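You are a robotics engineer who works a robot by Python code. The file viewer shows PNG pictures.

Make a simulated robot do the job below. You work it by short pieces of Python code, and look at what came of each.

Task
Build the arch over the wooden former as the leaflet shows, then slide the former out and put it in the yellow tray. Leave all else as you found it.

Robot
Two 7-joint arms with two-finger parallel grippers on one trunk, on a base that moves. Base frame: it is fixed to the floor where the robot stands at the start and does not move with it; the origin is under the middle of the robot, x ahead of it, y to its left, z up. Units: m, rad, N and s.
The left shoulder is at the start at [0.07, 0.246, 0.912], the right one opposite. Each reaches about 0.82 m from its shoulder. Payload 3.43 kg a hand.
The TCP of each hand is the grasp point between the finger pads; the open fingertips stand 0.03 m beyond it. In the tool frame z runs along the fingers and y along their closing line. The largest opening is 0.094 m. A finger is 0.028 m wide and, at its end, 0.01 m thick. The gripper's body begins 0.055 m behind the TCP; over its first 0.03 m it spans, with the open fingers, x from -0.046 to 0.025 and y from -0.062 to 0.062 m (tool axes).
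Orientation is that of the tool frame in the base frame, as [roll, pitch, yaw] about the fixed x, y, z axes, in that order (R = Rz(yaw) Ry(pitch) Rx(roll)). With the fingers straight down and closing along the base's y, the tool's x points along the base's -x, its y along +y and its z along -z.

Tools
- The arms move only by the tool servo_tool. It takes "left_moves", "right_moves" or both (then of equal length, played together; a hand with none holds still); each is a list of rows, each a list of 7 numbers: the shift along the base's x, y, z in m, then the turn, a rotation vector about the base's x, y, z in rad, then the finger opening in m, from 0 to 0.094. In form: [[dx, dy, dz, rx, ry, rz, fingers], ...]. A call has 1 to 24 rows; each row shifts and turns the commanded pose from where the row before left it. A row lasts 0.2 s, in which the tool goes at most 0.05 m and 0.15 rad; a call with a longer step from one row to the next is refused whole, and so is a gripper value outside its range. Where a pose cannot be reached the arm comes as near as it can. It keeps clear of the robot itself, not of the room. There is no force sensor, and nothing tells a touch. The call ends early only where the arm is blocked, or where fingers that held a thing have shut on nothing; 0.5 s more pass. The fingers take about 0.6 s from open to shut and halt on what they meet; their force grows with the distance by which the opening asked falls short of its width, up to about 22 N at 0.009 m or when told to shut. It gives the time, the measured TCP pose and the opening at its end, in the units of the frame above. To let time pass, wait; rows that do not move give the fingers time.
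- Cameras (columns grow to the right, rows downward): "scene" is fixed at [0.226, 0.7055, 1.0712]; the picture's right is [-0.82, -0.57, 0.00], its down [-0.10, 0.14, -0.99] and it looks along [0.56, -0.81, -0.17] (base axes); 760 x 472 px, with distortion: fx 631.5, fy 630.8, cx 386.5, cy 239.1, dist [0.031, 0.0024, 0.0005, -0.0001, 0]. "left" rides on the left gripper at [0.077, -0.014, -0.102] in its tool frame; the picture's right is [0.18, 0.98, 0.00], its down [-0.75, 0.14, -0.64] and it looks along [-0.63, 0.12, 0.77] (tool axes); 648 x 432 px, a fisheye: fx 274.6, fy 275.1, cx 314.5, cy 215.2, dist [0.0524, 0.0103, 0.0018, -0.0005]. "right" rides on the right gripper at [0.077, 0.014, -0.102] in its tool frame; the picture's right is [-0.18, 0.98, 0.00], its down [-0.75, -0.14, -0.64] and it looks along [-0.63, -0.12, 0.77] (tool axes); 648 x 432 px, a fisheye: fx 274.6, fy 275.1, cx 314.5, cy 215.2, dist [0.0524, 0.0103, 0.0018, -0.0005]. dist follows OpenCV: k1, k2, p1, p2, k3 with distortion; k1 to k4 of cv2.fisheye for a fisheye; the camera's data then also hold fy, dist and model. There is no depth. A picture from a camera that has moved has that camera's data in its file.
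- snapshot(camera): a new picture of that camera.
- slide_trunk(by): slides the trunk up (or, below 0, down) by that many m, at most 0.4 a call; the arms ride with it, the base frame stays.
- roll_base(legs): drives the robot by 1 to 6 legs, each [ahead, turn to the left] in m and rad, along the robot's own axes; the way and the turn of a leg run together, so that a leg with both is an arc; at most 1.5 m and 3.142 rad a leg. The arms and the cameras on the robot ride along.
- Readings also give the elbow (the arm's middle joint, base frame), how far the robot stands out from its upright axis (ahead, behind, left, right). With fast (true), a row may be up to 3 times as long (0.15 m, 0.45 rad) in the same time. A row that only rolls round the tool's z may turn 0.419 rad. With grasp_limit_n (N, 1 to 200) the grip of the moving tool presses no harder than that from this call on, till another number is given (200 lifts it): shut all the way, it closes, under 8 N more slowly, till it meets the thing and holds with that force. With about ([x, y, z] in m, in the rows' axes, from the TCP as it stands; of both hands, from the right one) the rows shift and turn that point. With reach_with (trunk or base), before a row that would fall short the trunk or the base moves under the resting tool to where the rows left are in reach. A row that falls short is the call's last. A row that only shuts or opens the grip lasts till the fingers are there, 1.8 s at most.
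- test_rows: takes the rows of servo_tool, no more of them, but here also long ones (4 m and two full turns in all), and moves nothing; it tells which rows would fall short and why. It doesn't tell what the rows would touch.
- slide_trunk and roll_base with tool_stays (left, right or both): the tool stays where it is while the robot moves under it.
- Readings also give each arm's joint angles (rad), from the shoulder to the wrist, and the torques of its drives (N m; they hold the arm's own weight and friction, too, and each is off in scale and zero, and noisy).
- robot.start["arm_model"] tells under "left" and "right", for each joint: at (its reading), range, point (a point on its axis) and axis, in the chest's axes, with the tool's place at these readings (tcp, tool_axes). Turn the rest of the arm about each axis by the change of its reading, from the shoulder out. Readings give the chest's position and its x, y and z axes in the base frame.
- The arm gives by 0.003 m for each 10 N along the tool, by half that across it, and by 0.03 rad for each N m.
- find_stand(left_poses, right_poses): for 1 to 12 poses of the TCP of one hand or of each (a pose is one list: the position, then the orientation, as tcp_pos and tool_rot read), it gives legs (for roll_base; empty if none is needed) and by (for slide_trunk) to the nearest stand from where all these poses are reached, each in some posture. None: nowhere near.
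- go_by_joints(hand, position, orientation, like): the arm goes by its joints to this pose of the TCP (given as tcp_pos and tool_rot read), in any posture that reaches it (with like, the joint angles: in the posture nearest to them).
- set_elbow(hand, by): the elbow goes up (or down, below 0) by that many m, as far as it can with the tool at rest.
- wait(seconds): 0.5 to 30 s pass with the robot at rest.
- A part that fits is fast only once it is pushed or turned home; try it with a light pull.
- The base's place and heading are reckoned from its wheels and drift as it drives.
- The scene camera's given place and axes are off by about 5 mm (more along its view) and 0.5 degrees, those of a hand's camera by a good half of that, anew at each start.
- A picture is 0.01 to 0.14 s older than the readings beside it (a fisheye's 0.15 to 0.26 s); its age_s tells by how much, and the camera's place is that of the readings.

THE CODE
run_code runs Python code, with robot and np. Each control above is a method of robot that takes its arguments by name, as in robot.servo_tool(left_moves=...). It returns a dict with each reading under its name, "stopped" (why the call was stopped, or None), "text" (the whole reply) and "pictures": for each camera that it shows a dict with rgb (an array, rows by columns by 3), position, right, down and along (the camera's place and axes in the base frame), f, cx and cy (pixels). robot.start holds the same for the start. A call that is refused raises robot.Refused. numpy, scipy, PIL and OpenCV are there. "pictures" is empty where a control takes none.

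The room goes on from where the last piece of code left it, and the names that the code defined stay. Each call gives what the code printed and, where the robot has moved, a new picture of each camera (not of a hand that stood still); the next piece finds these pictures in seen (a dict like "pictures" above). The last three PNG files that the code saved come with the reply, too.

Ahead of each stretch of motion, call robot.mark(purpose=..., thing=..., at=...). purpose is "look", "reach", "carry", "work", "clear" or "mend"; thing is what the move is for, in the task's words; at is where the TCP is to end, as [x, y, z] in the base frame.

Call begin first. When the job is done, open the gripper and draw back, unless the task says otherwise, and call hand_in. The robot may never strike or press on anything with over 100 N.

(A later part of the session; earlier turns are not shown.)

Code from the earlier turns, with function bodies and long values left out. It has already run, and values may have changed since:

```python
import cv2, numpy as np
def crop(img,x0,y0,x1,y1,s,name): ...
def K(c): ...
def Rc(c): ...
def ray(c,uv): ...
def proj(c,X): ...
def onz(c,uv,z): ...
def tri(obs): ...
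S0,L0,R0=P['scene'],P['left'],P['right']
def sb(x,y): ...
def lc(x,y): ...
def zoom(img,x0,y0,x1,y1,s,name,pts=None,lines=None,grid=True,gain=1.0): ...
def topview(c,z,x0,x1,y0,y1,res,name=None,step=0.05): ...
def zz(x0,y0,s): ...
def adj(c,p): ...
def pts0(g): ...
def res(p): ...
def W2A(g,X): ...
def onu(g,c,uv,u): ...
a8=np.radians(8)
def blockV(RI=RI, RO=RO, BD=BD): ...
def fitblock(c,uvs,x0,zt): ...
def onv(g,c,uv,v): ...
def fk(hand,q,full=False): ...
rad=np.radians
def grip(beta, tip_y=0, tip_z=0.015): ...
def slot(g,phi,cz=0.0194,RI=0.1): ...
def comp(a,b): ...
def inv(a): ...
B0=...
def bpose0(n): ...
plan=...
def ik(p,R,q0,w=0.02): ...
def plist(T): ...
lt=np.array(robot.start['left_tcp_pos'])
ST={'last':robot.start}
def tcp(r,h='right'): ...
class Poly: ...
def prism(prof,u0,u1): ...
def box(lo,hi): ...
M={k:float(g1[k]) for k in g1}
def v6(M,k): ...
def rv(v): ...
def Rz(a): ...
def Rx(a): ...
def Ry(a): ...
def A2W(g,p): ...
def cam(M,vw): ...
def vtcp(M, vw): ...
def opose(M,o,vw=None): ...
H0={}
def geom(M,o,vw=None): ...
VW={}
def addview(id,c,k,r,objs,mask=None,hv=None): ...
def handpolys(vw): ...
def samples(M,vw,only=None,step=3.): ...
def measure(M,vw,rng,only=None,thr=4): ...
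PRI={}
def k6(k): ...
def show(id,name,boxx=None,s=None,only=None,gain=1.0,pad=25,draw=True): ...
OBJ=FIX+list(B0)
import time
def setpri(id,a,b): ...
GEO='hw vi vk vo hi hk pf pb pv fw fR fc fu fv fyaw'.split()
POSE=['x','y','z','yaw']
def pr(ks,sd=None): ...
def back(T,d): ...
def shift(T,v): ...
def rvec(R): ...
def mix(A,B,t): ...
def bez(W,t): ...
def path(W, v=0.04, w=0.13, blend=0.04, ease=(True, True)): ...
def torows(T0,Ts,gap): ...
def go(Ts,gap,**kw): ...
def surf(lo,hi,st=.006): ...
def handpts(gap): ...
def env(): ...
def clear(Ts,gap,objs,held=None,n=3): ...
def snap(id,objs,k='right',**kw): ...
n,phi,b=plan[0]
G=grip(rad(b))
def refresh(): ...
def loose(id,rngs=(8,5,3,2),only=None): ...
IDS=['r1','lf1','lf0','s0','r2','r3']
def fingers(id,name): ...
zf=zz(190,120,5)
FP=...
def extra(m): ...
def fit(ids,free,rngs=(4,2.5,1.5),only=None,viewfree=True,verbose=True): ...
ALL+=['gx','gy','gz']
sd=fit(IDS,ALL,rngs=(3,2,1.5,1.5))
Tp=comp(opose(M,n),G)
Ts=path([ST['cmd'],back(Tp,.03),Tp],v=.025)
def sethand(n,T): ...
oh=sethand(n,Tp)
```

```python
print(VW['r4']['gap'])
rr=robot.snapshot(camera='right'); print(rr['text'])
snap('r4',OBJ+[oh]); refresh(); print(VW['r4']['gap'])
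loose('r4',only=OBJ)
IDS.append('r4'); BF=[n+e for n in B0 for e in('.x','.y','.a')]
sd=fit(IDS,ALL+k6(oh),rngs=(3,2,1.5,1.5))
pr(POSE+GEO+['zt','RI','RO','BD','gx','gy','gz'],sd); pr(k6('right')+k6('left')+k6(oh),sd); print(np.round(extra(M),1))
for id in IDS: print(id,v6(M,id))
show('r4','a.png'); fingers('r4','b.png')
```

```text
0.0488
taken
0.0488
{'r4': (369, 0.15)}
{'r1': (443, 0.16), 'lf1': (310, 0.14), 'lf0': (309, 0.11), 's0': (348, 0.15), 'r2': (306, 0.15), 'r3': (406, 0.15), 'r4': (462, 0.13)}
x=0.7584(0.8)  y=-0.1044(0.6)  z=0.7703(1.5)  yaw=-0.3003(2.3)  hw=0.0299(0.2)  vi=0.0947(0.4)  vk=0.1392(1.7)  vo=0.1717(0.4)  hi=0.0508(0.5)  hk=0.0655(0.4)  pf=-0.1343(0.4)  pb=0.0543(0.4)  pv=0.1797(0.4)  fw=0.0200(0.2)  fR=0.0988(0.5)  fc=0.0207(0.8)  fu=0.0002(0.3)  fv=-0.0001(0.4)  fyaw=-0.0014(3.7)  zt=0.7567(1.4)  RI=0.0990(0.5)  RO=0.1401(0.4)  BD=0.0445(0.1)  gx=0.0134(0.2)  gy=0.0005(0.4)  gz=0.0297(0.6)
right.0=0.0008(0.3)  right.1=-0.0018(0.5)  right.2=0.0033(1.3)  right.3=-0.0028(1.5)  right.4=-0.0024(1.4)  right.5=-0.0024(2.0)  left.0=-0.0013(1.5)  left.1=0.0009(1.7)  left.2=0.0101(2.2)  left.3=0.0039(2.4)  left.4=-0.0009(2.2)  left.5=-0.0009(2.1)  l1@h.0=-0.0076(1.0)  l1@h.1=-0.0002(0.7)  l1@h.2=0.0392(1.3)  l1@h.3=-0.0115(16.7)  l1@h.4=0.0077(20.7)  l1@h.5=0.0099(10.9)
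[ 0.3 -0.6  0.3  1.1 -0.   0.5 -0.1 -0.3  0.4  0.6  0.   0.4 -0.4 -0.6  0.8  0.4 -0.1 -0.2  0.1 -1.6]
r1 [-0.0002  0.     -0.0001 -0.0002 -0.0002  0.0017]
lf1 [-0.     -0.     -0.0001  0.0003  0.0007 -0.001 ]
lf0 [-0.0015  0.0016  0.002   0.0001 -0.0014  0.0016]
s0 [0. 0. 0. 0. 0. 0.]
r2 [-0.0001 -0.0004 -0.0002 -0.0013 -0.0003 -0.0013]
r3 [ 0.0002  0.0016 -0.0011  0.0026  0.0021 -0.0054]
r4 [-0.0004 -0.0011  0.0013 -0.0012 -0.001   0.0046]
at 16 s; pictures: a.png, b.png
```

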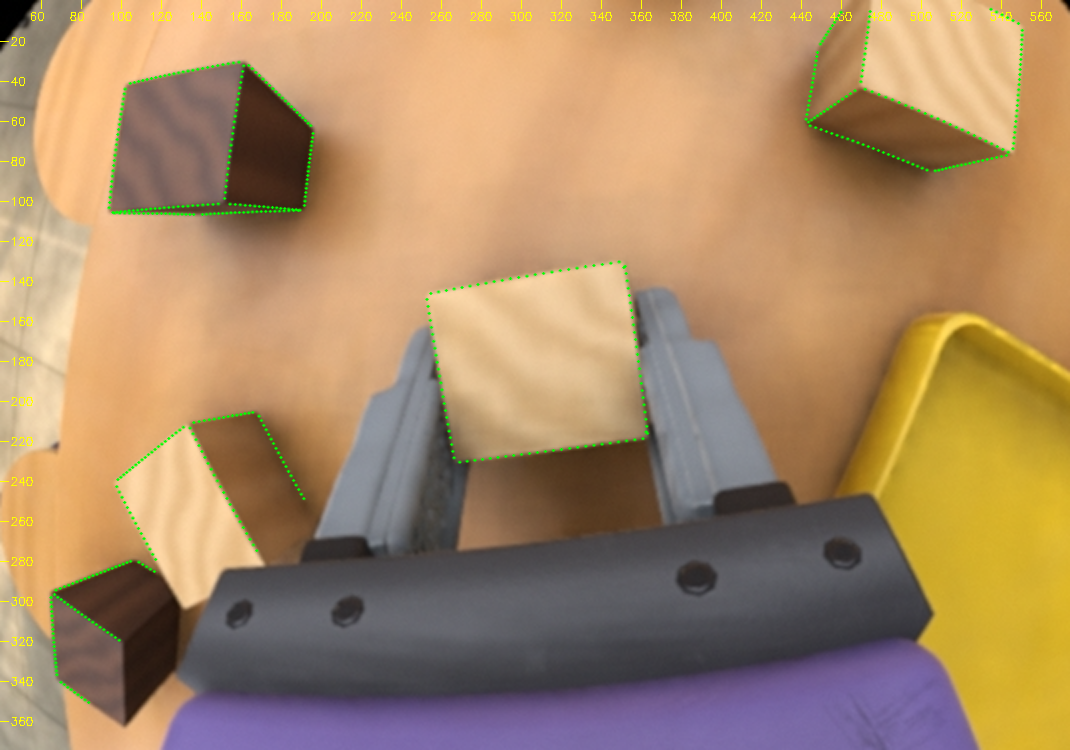

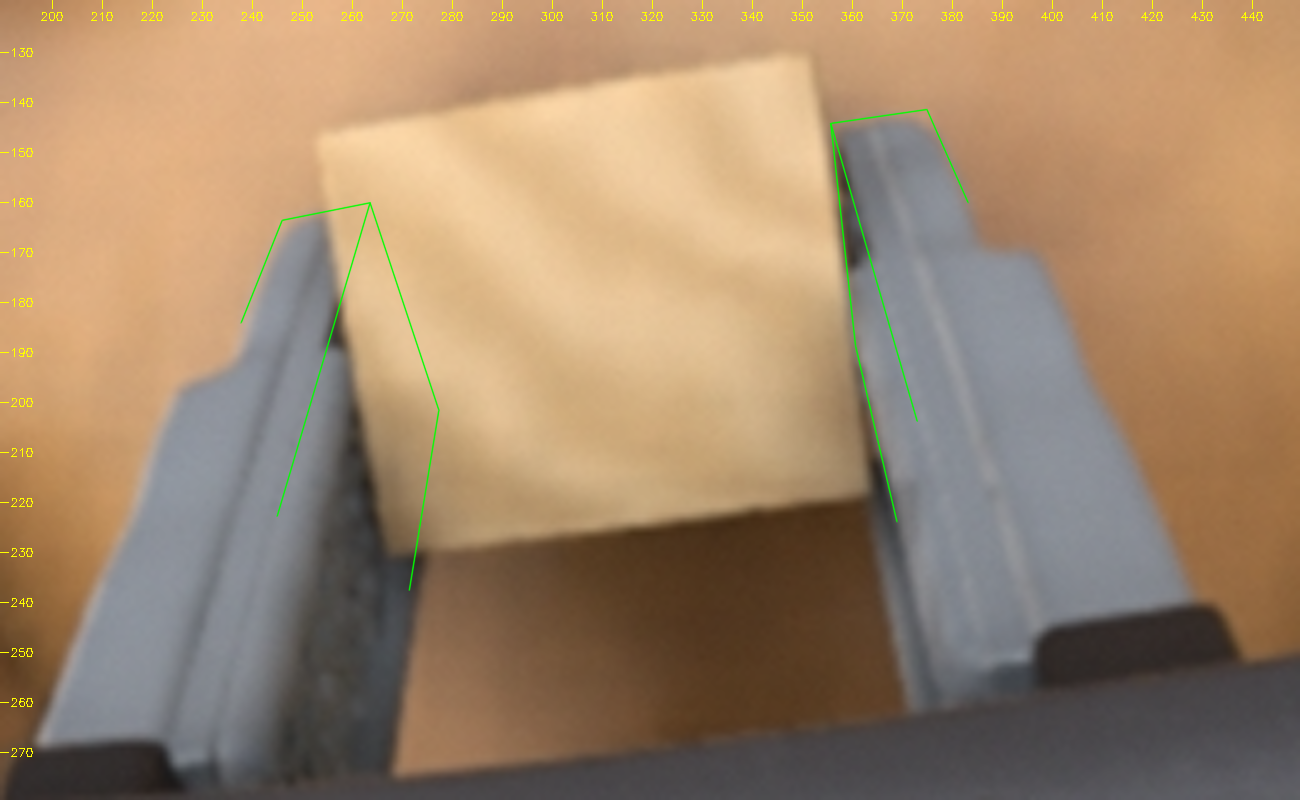

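```python
def intool(id,uv,axis,val):
    vw=VW[id]; c=cam(M,vw); p,R=vtcp(M,vw); o=R.T@(c['position']-p); d=R.T@ray(c,np.array(uv,float)); return o+d*(val-o[axis])/d[axis]
print(intool('r3',zf(234,362),1,-.0345),intool('r3',zf(256,368),1,-.032),intool('r3',zf(962,460),1,.032),intool('r3',zf(962,460),0,-.013),intool('r3',zf(325,535),1,-.0345))
for uv in [(448,141.5),(466,141.5),(447,163.5),(467,163.5)]:
    c=cam(M,VW['s0']); d=ray(c,np.array(uv,float)); print(c['position']+d*(lt[1]-.047-c['position'][1])/d[1]-lt)
V=geom(M,oh,VW['r4'])[0]; p,R=vtcp(M,VW['r4']); print((V-p)@R)
zoom(VW['r3']['c']['rgb'],190,150,280,280,8,'a.png',gain=1.4); zoom(VW['r3']['c']['rgb'],360,130,450,260,8,'b.png',gain=1.4)
zoom(L0['rgb'],380,150,490,280,8,'c.png',gain=1.8)
```

```text
[ 0.0126 -0.0345  0.0054] [ 0.0125 -0.032   0.004 ] [-0.0124  0.032   0.0058] [-0.013   0.0321  0.0065] [-0.0128 -0.0345  0.0089]
[ 0.0174 -0.047  -0.0077]
[-0.0061 -0.047  -0.0075]
[ 0.0183 -0.047  -0.0332]
[-0.0079 -0.047  -0.0325]
[[ 0.0042  0.0222  0.0457]
 [ 0.0046 -0.0223  0.0463]
 [-0.0194 -0.0227  0.0327]
 [-0.0198  0.0218  0.0321]
 [ 0.0292  0.0221  0.0132]
 [ 0.0297 -0.0224  0.0137]
 [-0.0043 -0.0229 -0.0056]
 [-0.0047  0.0216 -0.0061]]
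at 16 s; pictures: a.png, b.png, c.png
```

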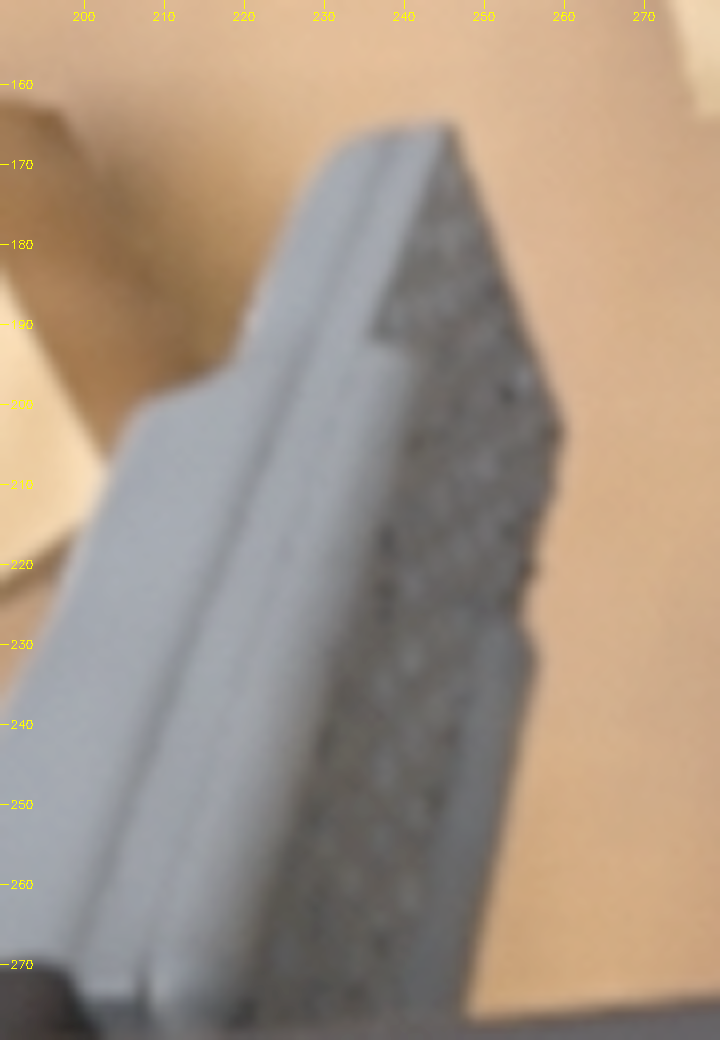

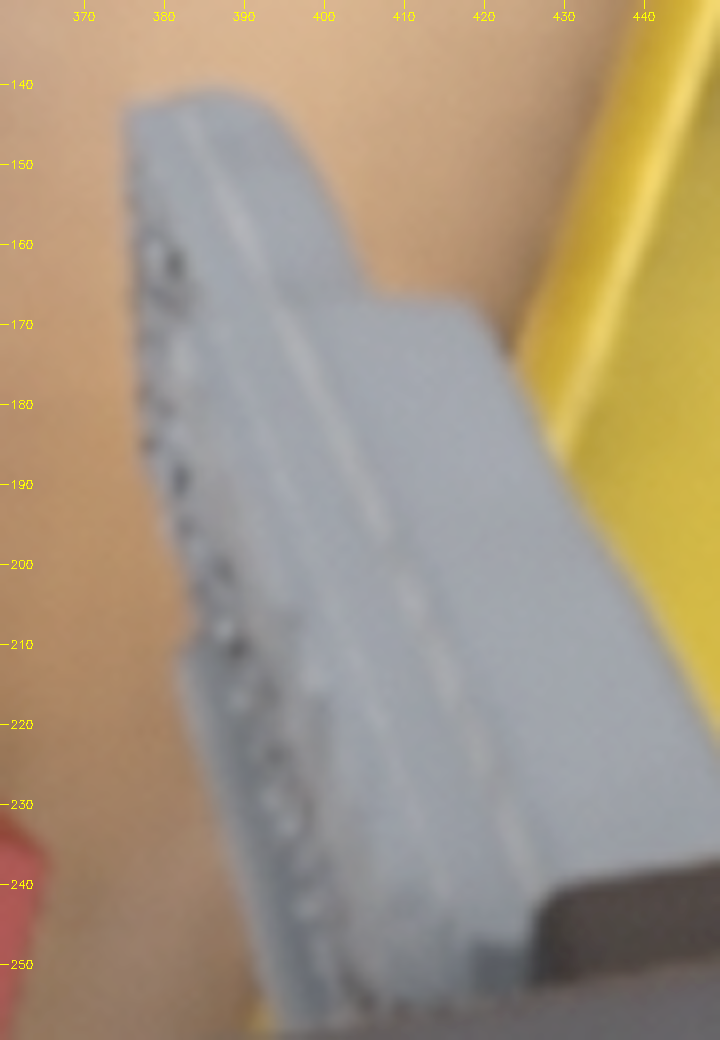

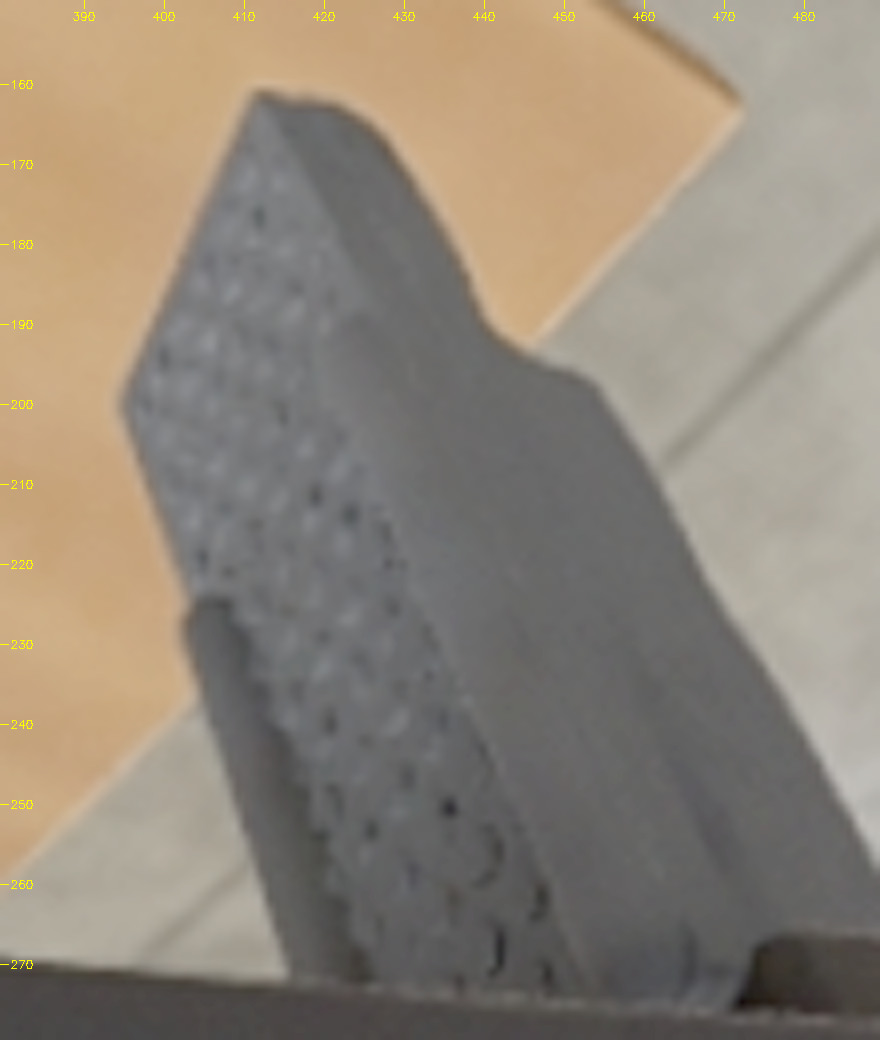

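```python
Tp2=back(ST['cmd'],.008)
robot.mark(purpose='mend',thing='first light block',at=[float(x) for x in Tp2[0]])
r=go([ST['cmd'],Tp2,Tp2,Tp2],[.056,.056,.056,0.0])
def snap(id,objs,k='right',**kw):
    time.sleep(.3); c=robot.snapshot(camera=k)['pictures'][k]
    vw=addview(id,c,k,ST['last'],objs,**kw); refresh(); return vw
def newhand(o,T):
    H0[o]=T[1]
    for i in range(6): M['%s.%d'%(o,i)]=T[0][i] if i<3 else 0.; PRI['%s.%d'%(o,i)]=(T[0][i],.003) if i<3 else (0,.03)
    return o
def inhand(o): p=v6(M,o); return p[:3],rv(p[3:])@H0[o]
oh=newhand('l1b@h',shift((v6(M,'l1@h')[:3],H0['l1@h']),[0,0,.008]))
snap('r5',OBJ+[oh]); loose('r5',only=OBJ); fit(['r5'],k6(oh),rngs=(5,3,2,1.5),viewfree=False); print(v6(M,oh),v6(M,'r5')); show('r5','a.png')
```

```text
t 18.1 rows 4 stop None err mm [-1.2  0.5 -0.5] mrad [ 0.9 -1.2  1.1] gap 0.0449 q [1.745, 1.257, 0.951, 1.792, -1.663, -1.583, -0.604] chest 1.1133
{'r5': (373, 0.13)}
{'r5': (451, 0.13)}
[-0.0076 -0.0003  0.0474 -0.0045  0.0024  0.0082] [-0.0017 -0.0016  0.0015 -0.0017 -0.0016  0.0056]
at 18 s; pictures: scene, right, a.png
```

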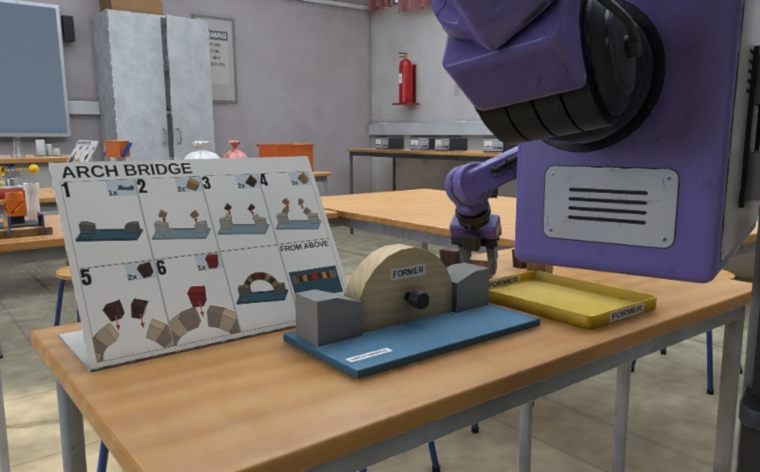

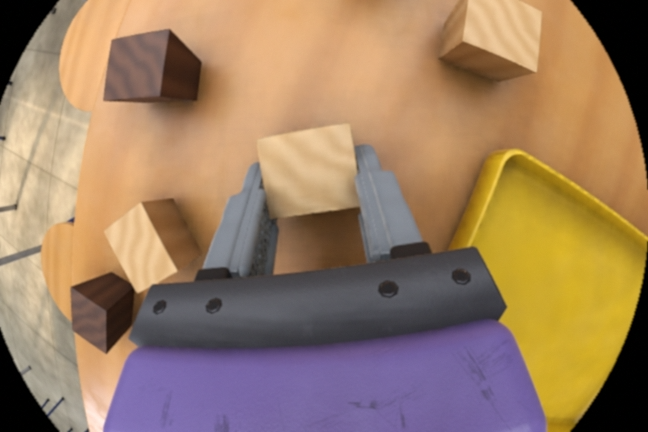

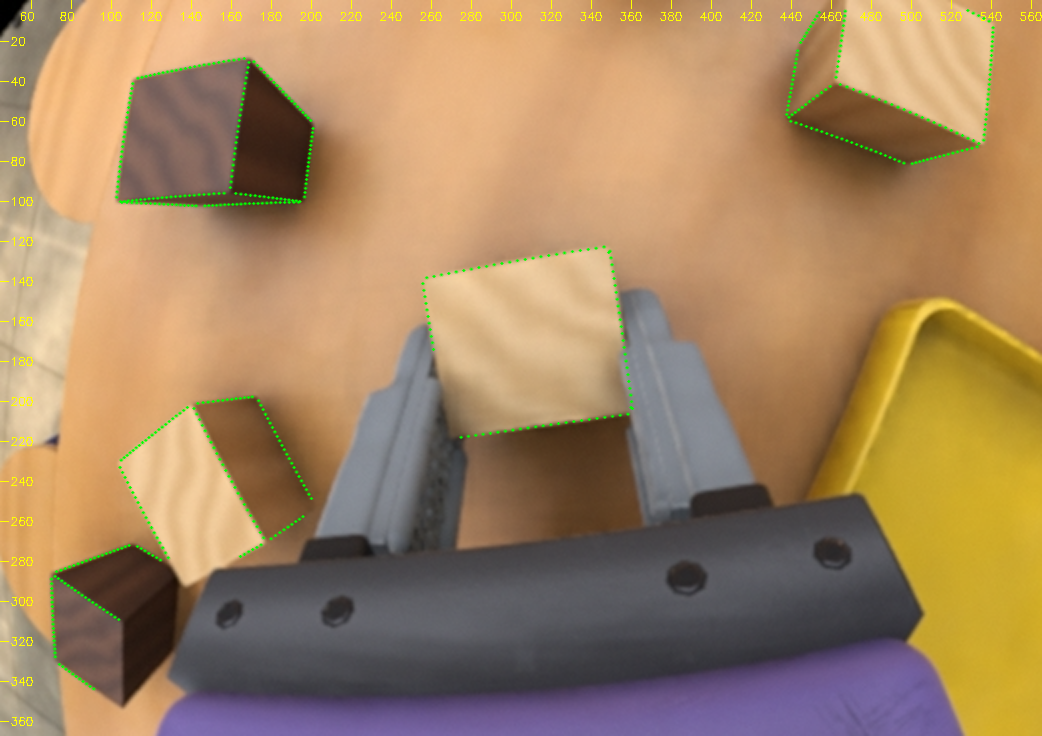

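```python
for id in('r2','r3'): setpri(id,.003,.008)
PRI['BD']=(.045,.00005); PRI['RI']=(.1,.0003)
def ontable(id,n,new):
    for e in('.x','.y','.a'): M[new+e]=M[n+e]
    return [new+e for e in('.x','.y','.a')]
ex=ontable('r5','l1','l1g')+ontable('r4','l1','l1f'); VW['r5']['objs']=OBJ+['l1g']; VW['r4']['objs']=OBJ+['l1f']
fit(['r5','r4'],ex,rngs=(5,3,2),viewfree=False); IDS.append('r5'); ALL+=ex
sd=fit(IDS,ALL,rngs=(2,1.5,1.5))
pr(POSE+GEO+['zt','RI','RO','BD','gx','gy','gz'],sd); pr(k6('right'),sd)
for id in IDS: print(id,v6(M,id))
def takehand(o,id,ng):
    newhand(o,comp(inv(vtcp(M,VW[id])),opose(M,ng)))
    for i in range(6): PRI['%s.%d'%(o,i)]=(M['%s.%d'%(o,i)],.0007 if i<3 else .01)
    print('in hand',inhand(o)[0],np.degrees(rvec(inhand(o)[1]@G[1]))); return o
oh=takehand('l1@h','r5','l1g')
def cz(): return M['hi']-M['vi']*np.tan(rad(18))
def slotT(phi,dt=0,dr=0,du=0):
    # dt: toward the crown along the lower joint's normal, dr: outward
    S=slot(M,rad(phi),cz()); s=-np.sign(phi)
    return comp(S,(np.array([du,s*dt*np.cos(a8),dr+dt*np.sin(a8)*abs(s)]),np.eye(3)))
Tq=comp(slotT(phi),inv(inhand(oh))); Tpre=comp(slotT(phi,.011,.008),inv(inhand(oh))); Thi=shift(comp(slotT(phi,.03,.03),inv(inhand(oh))),[0,0,.02])
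Ts=path([ST['cmd'],shift(ST['cmd'],[0,0,.11]),Thi,Tpre]); print(len(Ts),clear(Ts[1:],.045,OBJ,inhand(oh),5))
robot.mark(purpose='carry',thing='first light block',at=[float(x) for x in Tq[0]])
r=go(Ts,0.0); snap('r6',OBJ+[oh]); snap('s6',OBJ+[oh],'scene',hv='r6'); show('r6','a.png'); show('s6','b.png',[380,200,520,330])
```

```text
{'r5': (452, 0.13), 'r4': (449, 0.14)}
{'r1': (446, 0.16), 'lf1': (308, 0.16), 'lf0': (311, 0.12), 's0': (348, 0.15), 'r2': (297, 0.13), 'r3': (396, 0.12), 'r4': (434, 0.12), 'r5': (431, 0.13)}
x=0.7576(0.9)  y=-0.1034(0.6)  z=0.7714(1.6)  yaw=-0.3008(2.3)  hw=0.0299(0.2)  vi=0.0947(0.4)  vk=0.1392(1.7)  vo=0.1716(0.4)  hi=0.0508(0.6)  hk=0.0654(0.4)  pf=-0.1343(0.4)  pb=0.0543(0.4)  pv=0.1795(0.4)  fw=0.0200(0.2)  fR=0.0988(0.5)  fc=0.0205(0.8)  fu=0.0003(0.3)  fv=-0.0002(0.4)  fyaw=-0.0008(3.7)  zt=0.7574(1.6)  RI=0.0998(0.2)  RO=0.1410(0.3)  BD=0.0450(0.0)  gx=0.0135(0.2)  gy=0.0006(0.4)  gz=0.0300(0.7)
right.0=0.0007(0.3)  right.1=-0.0018(0.5)  right.2=0.0030(1.5)  right.3=-0.0041(1.5)  right.4=-0.0031(1.3)  right.5=-0.0004(2.1)
r1 [ 0.0002  0.0001 -0.0005  0.0002 -0.0001 -0.0004]
lf1 [ 0.     -0.     -0.0001  0.0003  0.0006 -0.0009]
lf0 [-0.0015  0.0016  0.0023  0.0003 -0.0013  0.0014]
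s0 [0. 0. 0. 0. 0. 0.]
r2 [ 0.0013  0.0012 -0.0011 -0.0019  0.0011 -0.0045]
r3 [ 0.0007  0.0029 -0.0029  0.0049  0.0021 -0.0122]
r4 [ 0.0005 -0.      0.0002 -0.0002 -0.0002 -0.    ]
r5 [-0.0006 -0.0004  0.0003 -0.0007 -0.0002  0.0008]
in hand [-0.0077 -0.0003  0.0478] [-0.2301 -0.047   0.27  ]
14 [('former', 10.3), ('aR', 12.0), ('red', 33.5), ('l2', 46.7), ('d1', 49.8)]
t 19.6 rows 14 stop stopped in row 4 (right hand): the held thing left the tool; the commanded pose is now the measured one err mm [  74.3 -227.3   30.3] mrad [-989.    46.7  395.1] gap 0.0317 q [1.955, 1.384, 1.087, 1.941, -1.299, -1.911, -0.538] chest 1.113
time: 19.6
left_tcp_pos: [0.69, 0.308, 1.2608]
left_tool_rot: [-3.139, -0.001, 3.141]
left_finger_gap: 0.0939
left_joint angles: [2.958, 0.979, 0.901, 1.728, 0.356, -2.714, 1.834]
left_joint torques: [5.88, -6.1, 5.11, -7.88, 0.0, -0.06, -0.01]
left_elbow: [0.4485, 0.4765, 1.2863]
right_tcp_pos: [0.7941, -0.4508, 0.9144]
right_tool_rot: [-3.105, -0.39, -1.432]
right_finger_gap: 0.0317
right_joint angles: [1.955, 1.384, 1.087, 1.941, -1.299, -1.911, -0.538]
right_joint torques: [8.95, -2.57, 10.47, -0.06, -0.52, -0.62, -0.1]
right_elbow: [0.4802, -0.5231, 1.1311]
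right joints allow a turn about the tool's z of: [3.491, -2.443]
trunk travel left (down, up): [-0.693, 0.147]
robot x, y, heading: [0.3279, 0.0009, 0.003]
stands out: [0.512, 0.272, 0.551, 0.595]
chest position: [0.3267, -0.0007, 1.113]
chest axes: [[1.0, 0.0013, -0.0003], [-0.0013, 1.0, 0.0002], [0.0003, -0.0002, 1.0]]
stopped in row 4 (right hand): the held thing left the tool; the commanded pose is now the measured one
Traceback (most recent call last):
  File "code21", line 25, in <module>
    r=go(Ts,0.0); snap('r6',OBJ+[oh]); snap('s6',OBJ+[oh],'scene',hv='r6'); show('r6','a.png'); show('s6','b.png',[380,200,520,330])
  File "code12", line 45, in go
    if r['stopped']: print(r['text']); raise RuntimeError('stopped')
                                       ^^^^^^^^^^^^^^^^^^^^^^^^^^^^^
RuntimeError: stopped
at 20 s; pictures: scene, right
```

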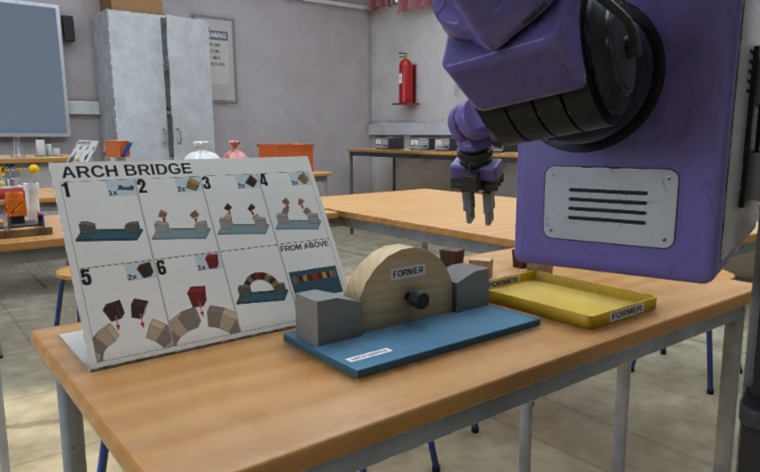

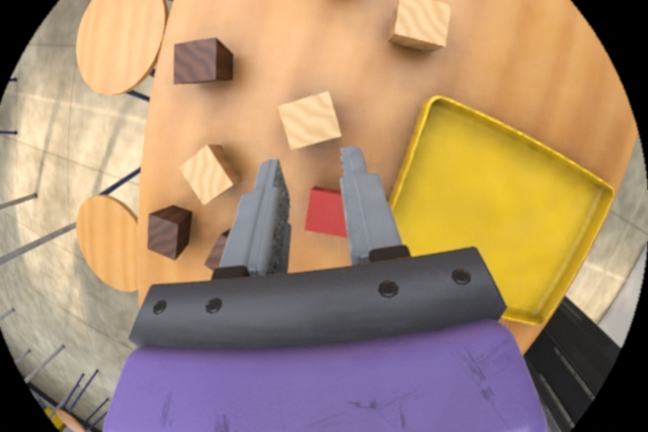

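```python
ST['cmd']=tcp(ST['last'])
ex=ontable('r6','l1g','l1c'); snap('r6',OBJ+['l1c']); loose('r6',only=OBJ); print(v6(M,'r6')); fit(['r6'],ex,rngs=(5,3,2,1.5),viewfree=False)
print([M['l1c'+e]-M['l1g'+e] for e in('.x','.y','.a')],[M['l1g'+e]-M['l1'+e] for e in('.x','.y','.a')])
show('r6','a.png'); fingers('r6','b.png')
def choose(beta,side):
    # side: sign of block y that faces the lower neighbour (0: both)
    V=blockV(.1,.141,.045); pl=Poly(V); best=None
    for ty in np.arange(-.006,.0061,.0005):
        for tz in np.arange(.014,.028,.0005):
            p,R=grip(beta,ty,tz); f=lambda X:((X@R.T+p)@pl.eq[:,:3].T+pl.eq[:,3])
            rib=f(np.array([[x,0,z] for x in(-.0135,-.009,.009,.0135) for z in(.006,.002,-.002,-.006)])).max(1).min()
            X=np.array([[x,0,z] for x in(-.014,.014) for z in(.03,.0)])@R.T+p
            lo=min(((.1*np.sin(a8)+X[:,2]*np.tan(a8))-s*X[:,1]).min() for s in([side] if side else[1,-1]))
            ar=(f(np.array([[x,0,z] for x in np.arange(-.013,.0131,.001) for z in np.arange(.006,.0301,.001)])).max(1)<0).sum()-abs(ty)*3000
            if rib>.0032 and lo>.0025 and(best is None or ar>best[0]): best=(ar,ty,tz,rib,lo)
    return best
for nn,ph,bb in plan: print(nn,np.round(choose(rad(bb),np.sign(ph)),4))
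```

```text
{'r6': (293, 0.16)}
[ 0.0002 -0.0002 -0.0007 -0.0007 -0.0004  0.0012]
{'r6': (357, 0.15)}
[np.float64(-0.0006389134931052975), np.float64(0.003121097645838955), np.float64(0.04956436457051294)] [np.float64(0.0005094897758813888), np.float64(1.3944545281530107e-05), np.float64(0.0038313437449405408)]
l1 [535.5      0.0025   0.019    0.0034   0.0079]
l2 [559.      -0.001    0.019    0.0032   0.0072]
d1 [513.       0.004    0.0185   0.0032   0.0087]
d3 [535.5     -0.0025   0.019    0.0034   0.0079]
l4 [495.       0.       0.023    0.0037   0.0037]
l3 [464.       0.       0.0245   0.0036   0.0043]
d4 [567.       0.       0.02     0.0034   0.0027]
d2 [495.       0.       0.023    0.0037   0.0037]
red [567.       0.       0.02     0.0034   0.0027]
at 21 s; pictures: a.png, b.png
```

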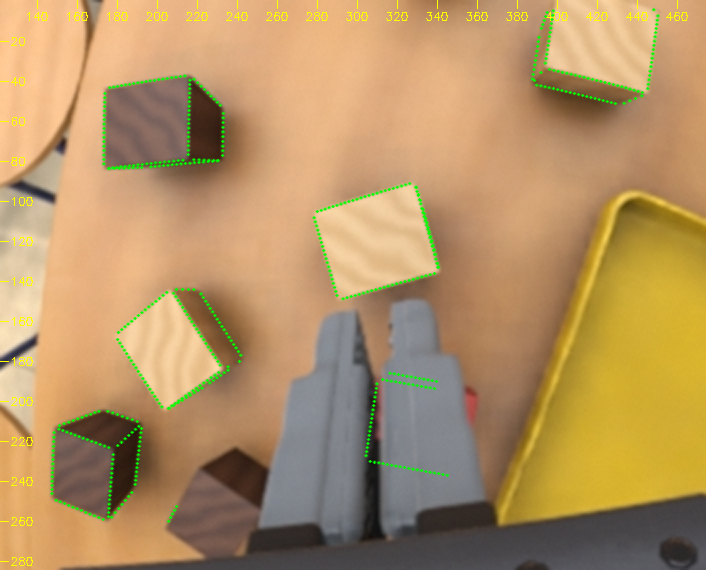

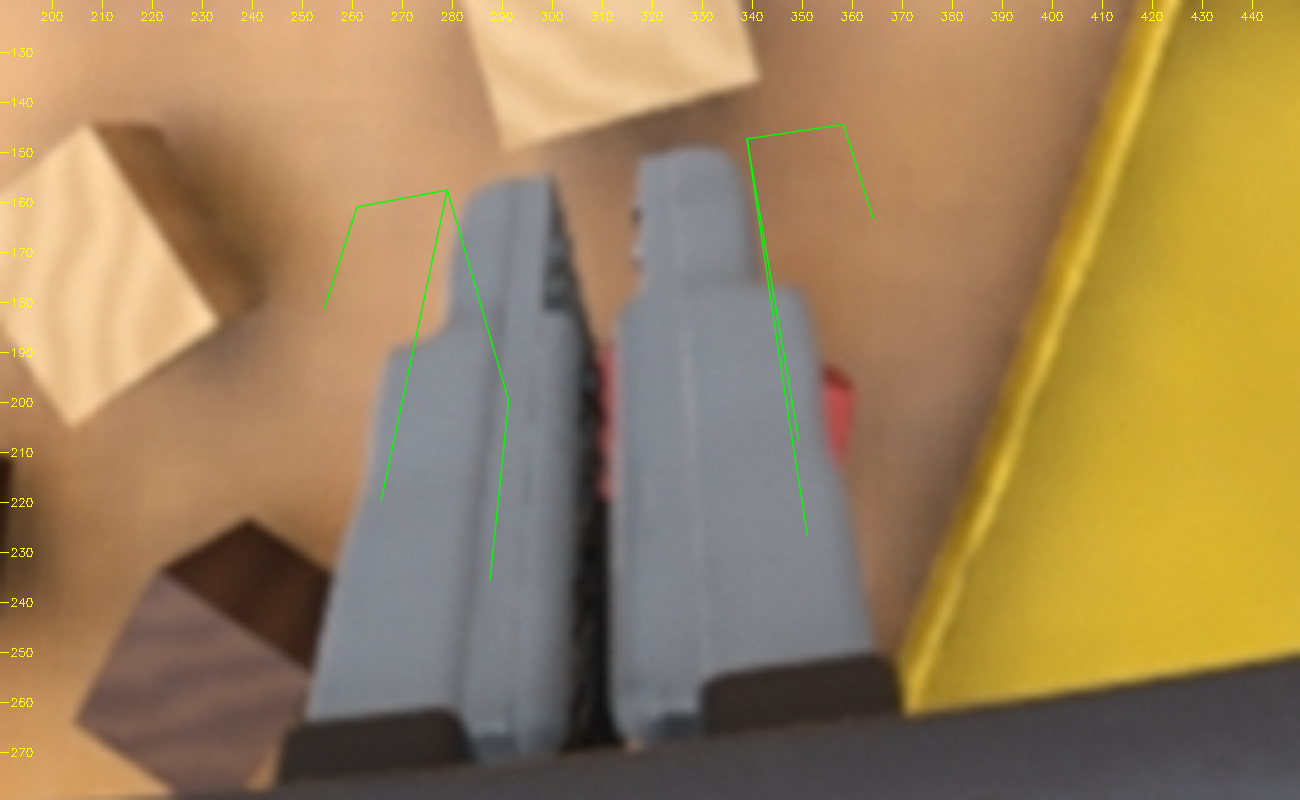

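```python
VW['r6']['gap']=.009; IDS.append('r6'); ALL+=ex
def mkgrip(b,phi): c=choose(rad(b),np.sign(phi)); return grip(rad(b),c[1],c[2])
G=mkgrip(b,phi); Tp=comp(opose(M,'l1c'),G)
Ts=path([ST['cmd'],back(Tp,.05),Tp],v=.03,blend=.02); print(len(Ts),clear(Ts,.066,OBJ+['l1c']))
robot.mark(purpose='mend',thing='first light block',at=[float(x) for x in Tp[0]])
go(Ts,.066,grasp_limit_n=200); r=go([Tp],0.0)
ex=ontable('r7','l1c','l1d'); snap('r7',OBJ+['l1d']); loose('r7',only=OBJ); print(v6(M,'r7')); fit(['r7'],ex,rngs=(5,3,2,1.5),viewfree=False)
oh=takehand('l1@h','r7','l1d'); print(inv(G)[0]); print(r['right_joint torques']); show('r7','a.png')
```

```text
6 [('l1c', 10.5), ('table', 12.0), ('red', 22.1)]
t 23.0 rows 6 stop None err mm [ 0.  -1.1 -0.2] mrad [-0.4  4.   1.7] gap 0.0653 q [1.759, 1.269, 0.934, 1.815, -1.684, -1.567, -0.641] chest 1.113
t 23.9 rows 1 stop None err mm [ 0.  -1.2 -0.3] mrad [-0.4  4.   1.7] gap 0.0445 q [1.759, 1.269, 0.934, 1.815, -1.686, -1.566, -0.641] chest 1.1131
{'r7': (410, 0.15)}
[-0.0001  0.0004 -0.0002 -0.0016  0.0015 -0.0003]
{'r7': (471, 0.15)}
in hand [-0.0082 -0.0003  0.0472] [ 0.0787 -0.0715  0.1269]
[-0.0073  0.      0.0477]
[9.36, -0.33, 9.66, 0.46, -0.63, -0.59, -0.12]
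at 24 s; pictures: scene, right, a.png
```

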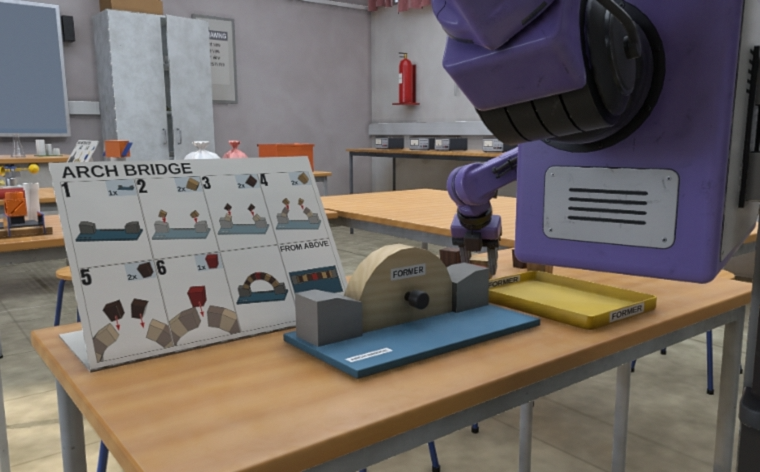

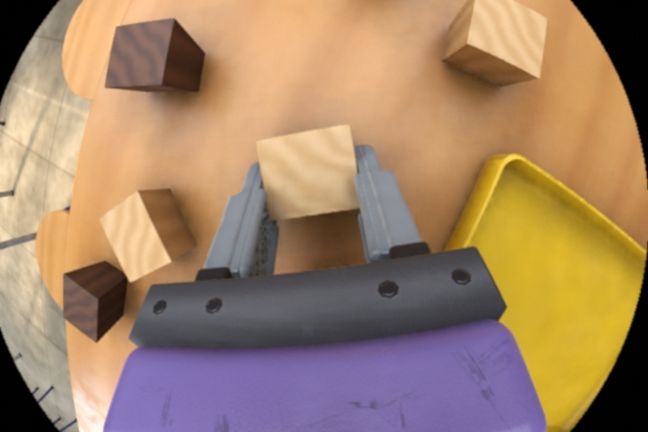

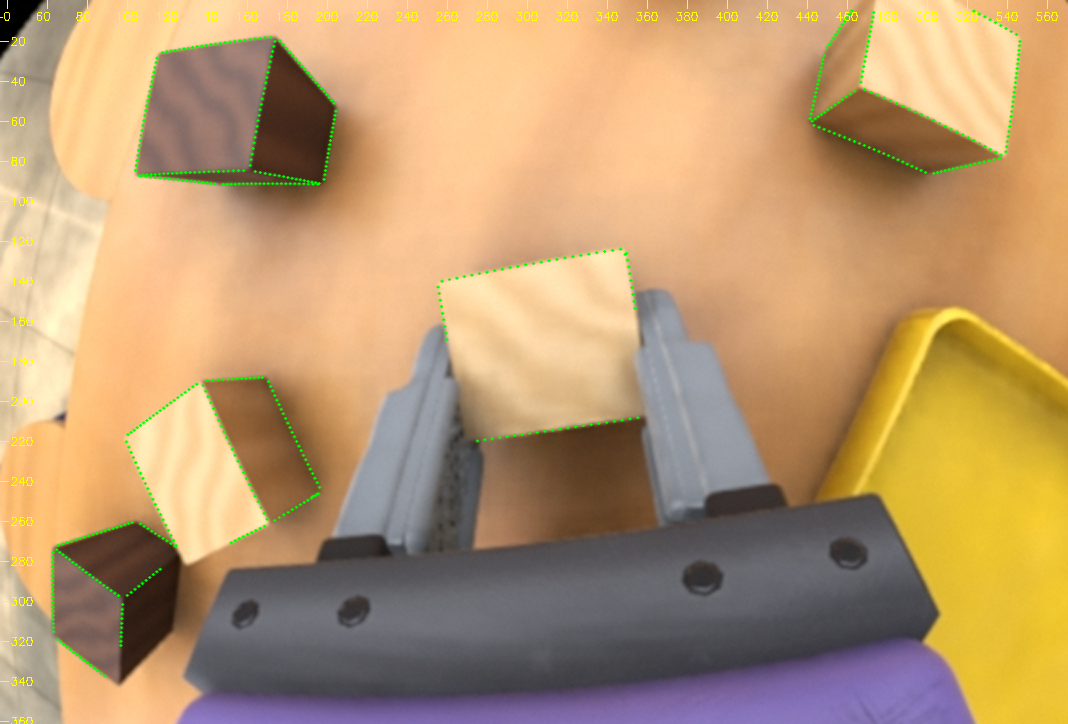

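```python
IDS.append('r7'); ALL+=ex
Tq=comp(slotT(phi),inv(inhand(oh)))
robot.mark(purpose='carry',thing='first light block',at=[float(x) for x in Tq[0]])
T=ST['cmd']; r=go([shift(T,[0,0,z]) for z in(.003,.009,.018)],0.0); print(r['right_joint torques'])
h0=v6(M,oh); snap('r8',OBJ+[oh]); loose('r8',only=OBJ); print(v6(M,'r8')); fit(['r8'],k6(oh),rngs=(5,3,2,1.5),viewfree=False); print(v6(M,oh)-h0); show('r8','a.png')
```

```text
t 25.0 rows 3 stop None err mm [-0.2 -0.2  0.1] mrad [-0.4  4.   1.7] gap 0.0445 q [1.803, 1.295, 0.941, 1.841, -1.649, -1.618, -0.646] chest 1.113
[9.72, -0.44, 10.06, 0.49, -0.66, -0.78, -0.09]
{'r8': (386, 0.13)}
[-0.0001 -0.0014  0.001   0.      0.0018 -0.    ]
{'r8': (453, 0.13)}
[-0.0002  0.0001  0.0002  0.0012  0.0006 -0.0016]
at 25 s; pictures: scene, right, a.png
```

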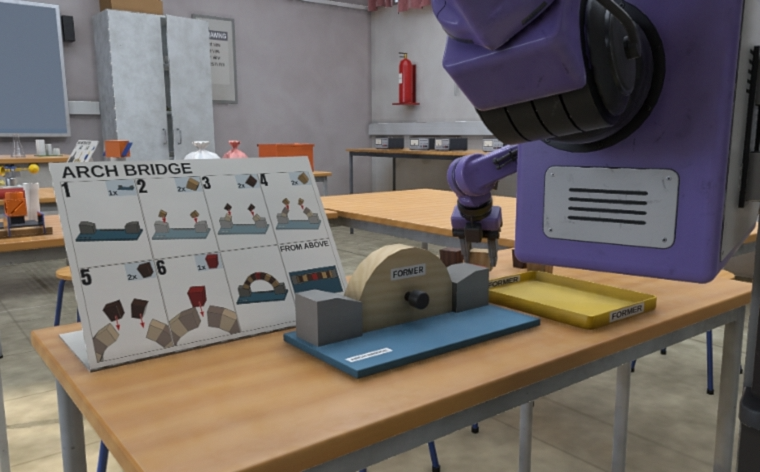

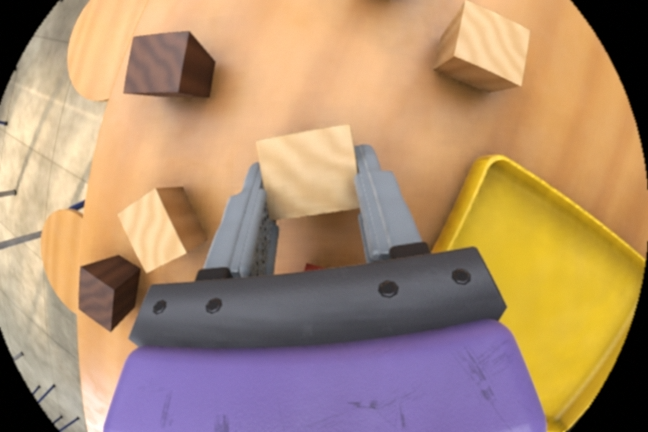

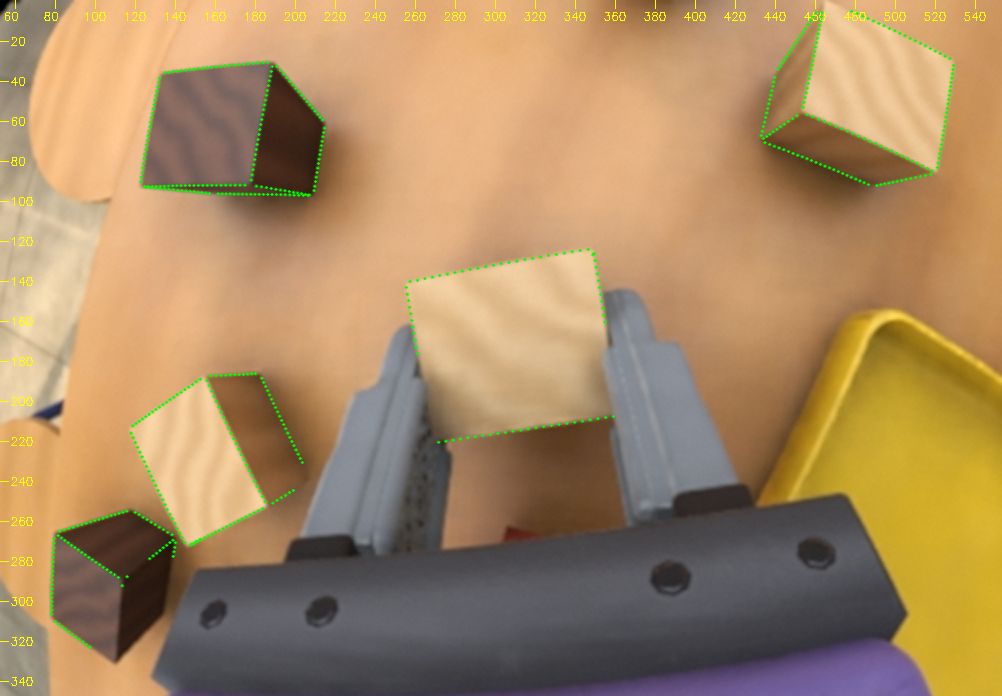

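```python
IDS.append('r8')
Tpre=comp(slotT(phi,.011,.008),inv(inhand(oh))); Thi=shift(comp(slotT(phi,.03,.03),inv(inhand(oh))),[0,0,.02])
Ts=path([ST['cmd'],shift(ST['cmd'],[0,0,.08]),Thi,Tpre],v=.035,w=.12); print(len(Ts),clear(Ts,.045,OBJ,inhand(oh),5))
r=go(Ts,0.0); snap('r9',OBJ+[oh]); snap('s9',OBJ+[oh],'scene',hv='r9'); show('r9','a.png'); show('s9','b.png',[380,200,520,330])
```

```text
15 [('former', 10.3), ('aR', 12.0), ('red', 23.5), ('table', 34.5), ('l2', 39.2)]
t 28.6 rows 15 stop None err mm [-0.6 -1.6  0.7] mrad [ 4.1 -1.  -3.9] gap 0.0445 q [1.983, 1.543, 0.911, 2.306, -1.101, -1.021, -0.379] chest 1.1131
at 29 s; pictures: scene, right, a.png, b.png
```

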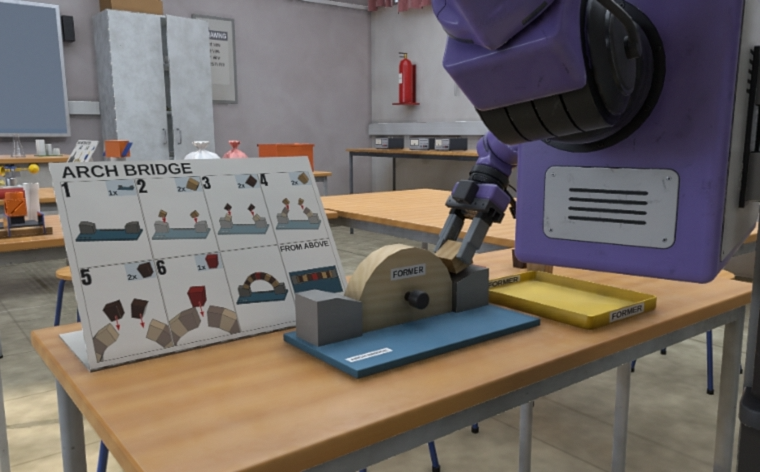

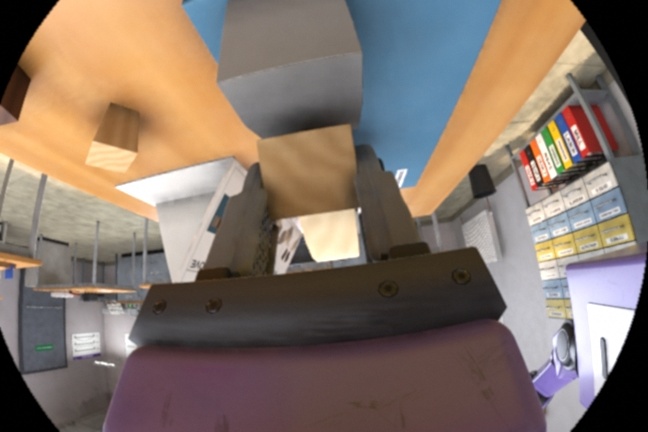

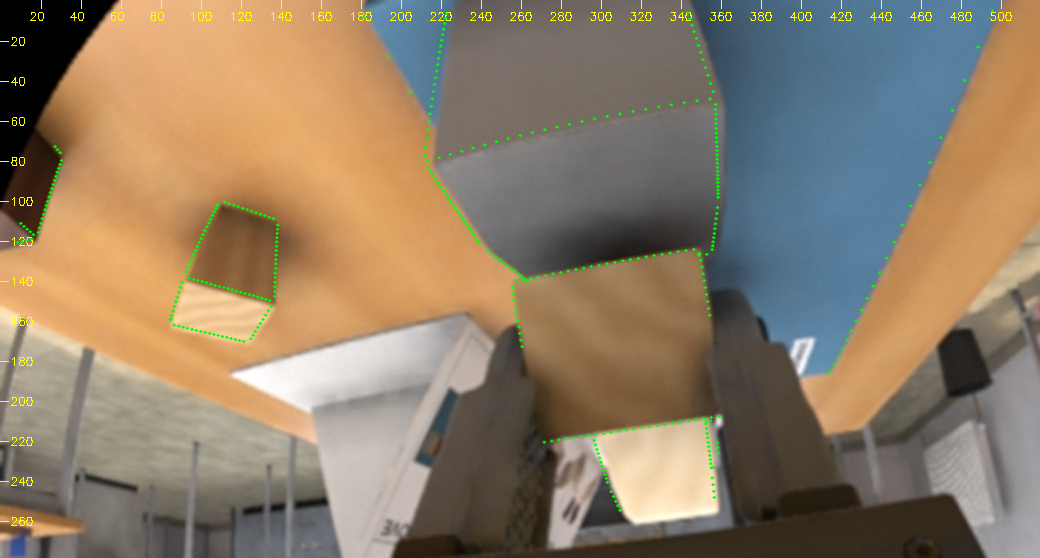

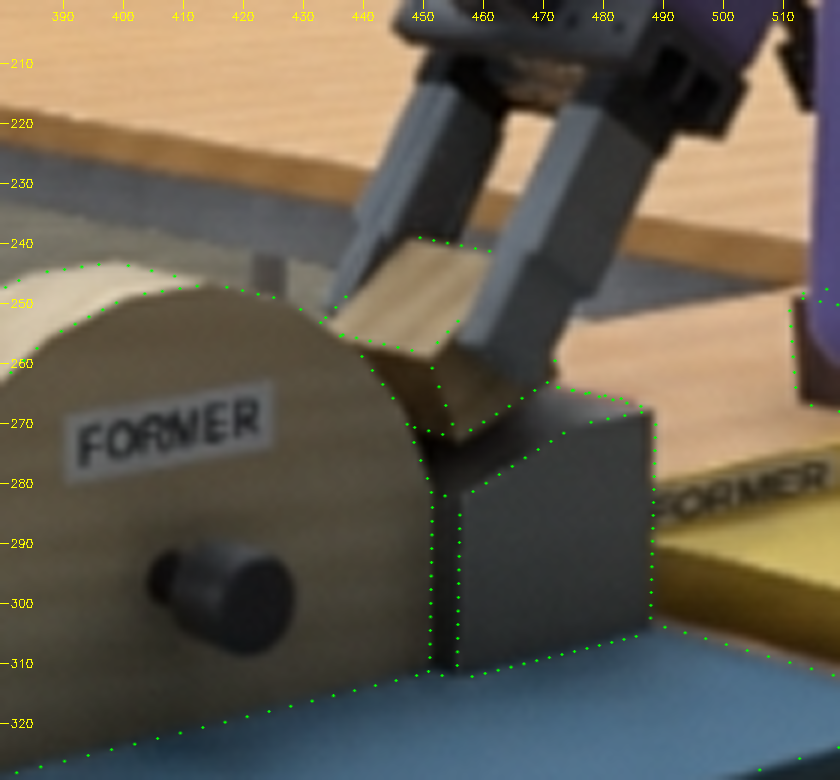

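```python
smask=lambda uv:(uv[:,0]>510)&(uv[:,1]<285)
VW['s9']['mask']=smask
loose('r9',only=OBJ); print(v6(M,'r9')); IDS+=['r9','s9']
sd=fit(IDS,ALL+k6(oh),rngs=(2.5,1.5,1.5))
pr(POSE+GEO+['zt','RI','RO','BD','gx','gy','gz'],sd); pr(k6('right')+k6(oh),sd)
for id in IDS: print(id,v6(M,id))
def rel(B,phi):
    # block pose against its nominal seat: mm along depth, off the lower joint, outward; degrees
    p,R=comp(inv(slotT(phi)),B); s=-np.sign(phi) if phi else 1
    V=blockV(M['RI'],M['RO'],M['BD'])@R.T+p; nj=np.array([0,s*np.cos(a8),np.sin(a8)]); j=V@nj+M['RI']*np.sin(a8)*np.cos(a8)
    lo=[0,1,4,5] if s>0 else [3,2,7,6]
    print('du %.1f dy %.1f dr %.1f'%tuple(p*1e3),'rot',np.round(np.degrees(rvec(R)),2),'joint gaps (in,in,out,out)',np.round(j[lo]*1e3,1))
rel(opose(M,oh,VW['r9']),phi); show('r9','a.png')
```

```text
{'r9': (247, 0.26)}
[-0.0027 -0.0003  0.0002 -0.0051 -0.0043 -0.0048]
{'r1': (447, 0.2), 'lf1': (305, 0.17), 'lf0': (321, 0.1), 's0': (350, 0.18), 'r2': (300, 0.14), 'r3': (398, 0.12), 'r4': (441, 0.13), 'r5': (434, 0.13), 'r6': (373, 0.15), 'r7': (473, 0.15), 'r8': (452, 0.15), 'r9': (323, 0.2), 's9': (279, 0.16)}
x=0.7571(0.6)  y=-0.1029(0.5)  z=0.7719(0.6)  yaw=-0.3024(1.7)  hw=0.0298(0.1)  vi=0.0947(0.3)  vk=0.1385(1.1)  vo=0.1717(0.3)  hi=0.0508(0.4)  hk=0.0652(0.3)  pf=-0.1343(0.3)  pb=0.0546(0.3)  pv=0.1797(0.3)  fw=0.0200(0.1)  fR=0.0988(0.5)  fc=0.0204(0.6)  fu=0.0004(0.2)  fv=-0.0002(0.3)  fyaw=-0.0001(3.2)  zt=0.7579(0.6)  RI=0.0997(0.2)  RO=0.1411(0.2)  BD=0.0449(0.0)  gx=0.0135(0.2)  gy=0.0008(0.2)  gz=0.0302(0.5)
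right.0=0.0003(0.2)  right.1=-0.0018(0.3)  right.2=0.0025(0.5)  right.3=-0.0043(1.1)  right.4=-0.0034(1.0)  right.5=-0.0017(1.4)  l1@h.0=-0.0078(0.4)  l1@h.1=-0.0003(0.3)  l1@h.2=0.0472(0.5)  l1@h.3=-0.0012(7.2)  l1@h.4=0.0015(8.3)  l1@h.5=-0.0004(5.4)
r1 [ 0.0002  0.0002 -0.0008  0.0006 -0.0003  0.0002]
lf1 [ 0.     -0.     -0.0001  0.0002  0.0007 -0.0009]
lf0 [-0.0017  0.0013  0.0024  0.0005 -0.0014  0.0013]
s0 [0. 0. 0. 0. 0. 0.]
r2 [ 0.0015  0.001  -0.002   0.0004  0.0011 -0.0038]
r3 [ 0.001   0.0031 -0.0031  0.0051  0.0025 -0.012 ]
r4 [ 0.0007  0.0002  0.0001  0.0001 -0.0003  0.0001]
r5 [-0.0004 -0.0002  0.0001 -0.0004 -0.0003  0.0009]
r6 [ 0.0002  0.0001 -0.0006 -0.0007 -0.0006  0.0006]
r7 [ 0.0001  0.0005 -0.0004 -0.0004  0.0008 -0.0004]
r8 [ 0.     -0.0011  0.0008 -0.0002  0.001  -0.0002]
r9 [-0.0008 -0.0004  0.0005 -0.0004 -0.0007 -0.0011]
s9 [0. 0. 0. 0. 0. 0.]
du 1.0 dy 9.6 dr 11.3 rot [ 0.18  0.03 -0.24] joint gaps (in,in,out,out) [11.2 11.  11.1 10.9]
at 29 s; pictures: a.png
```

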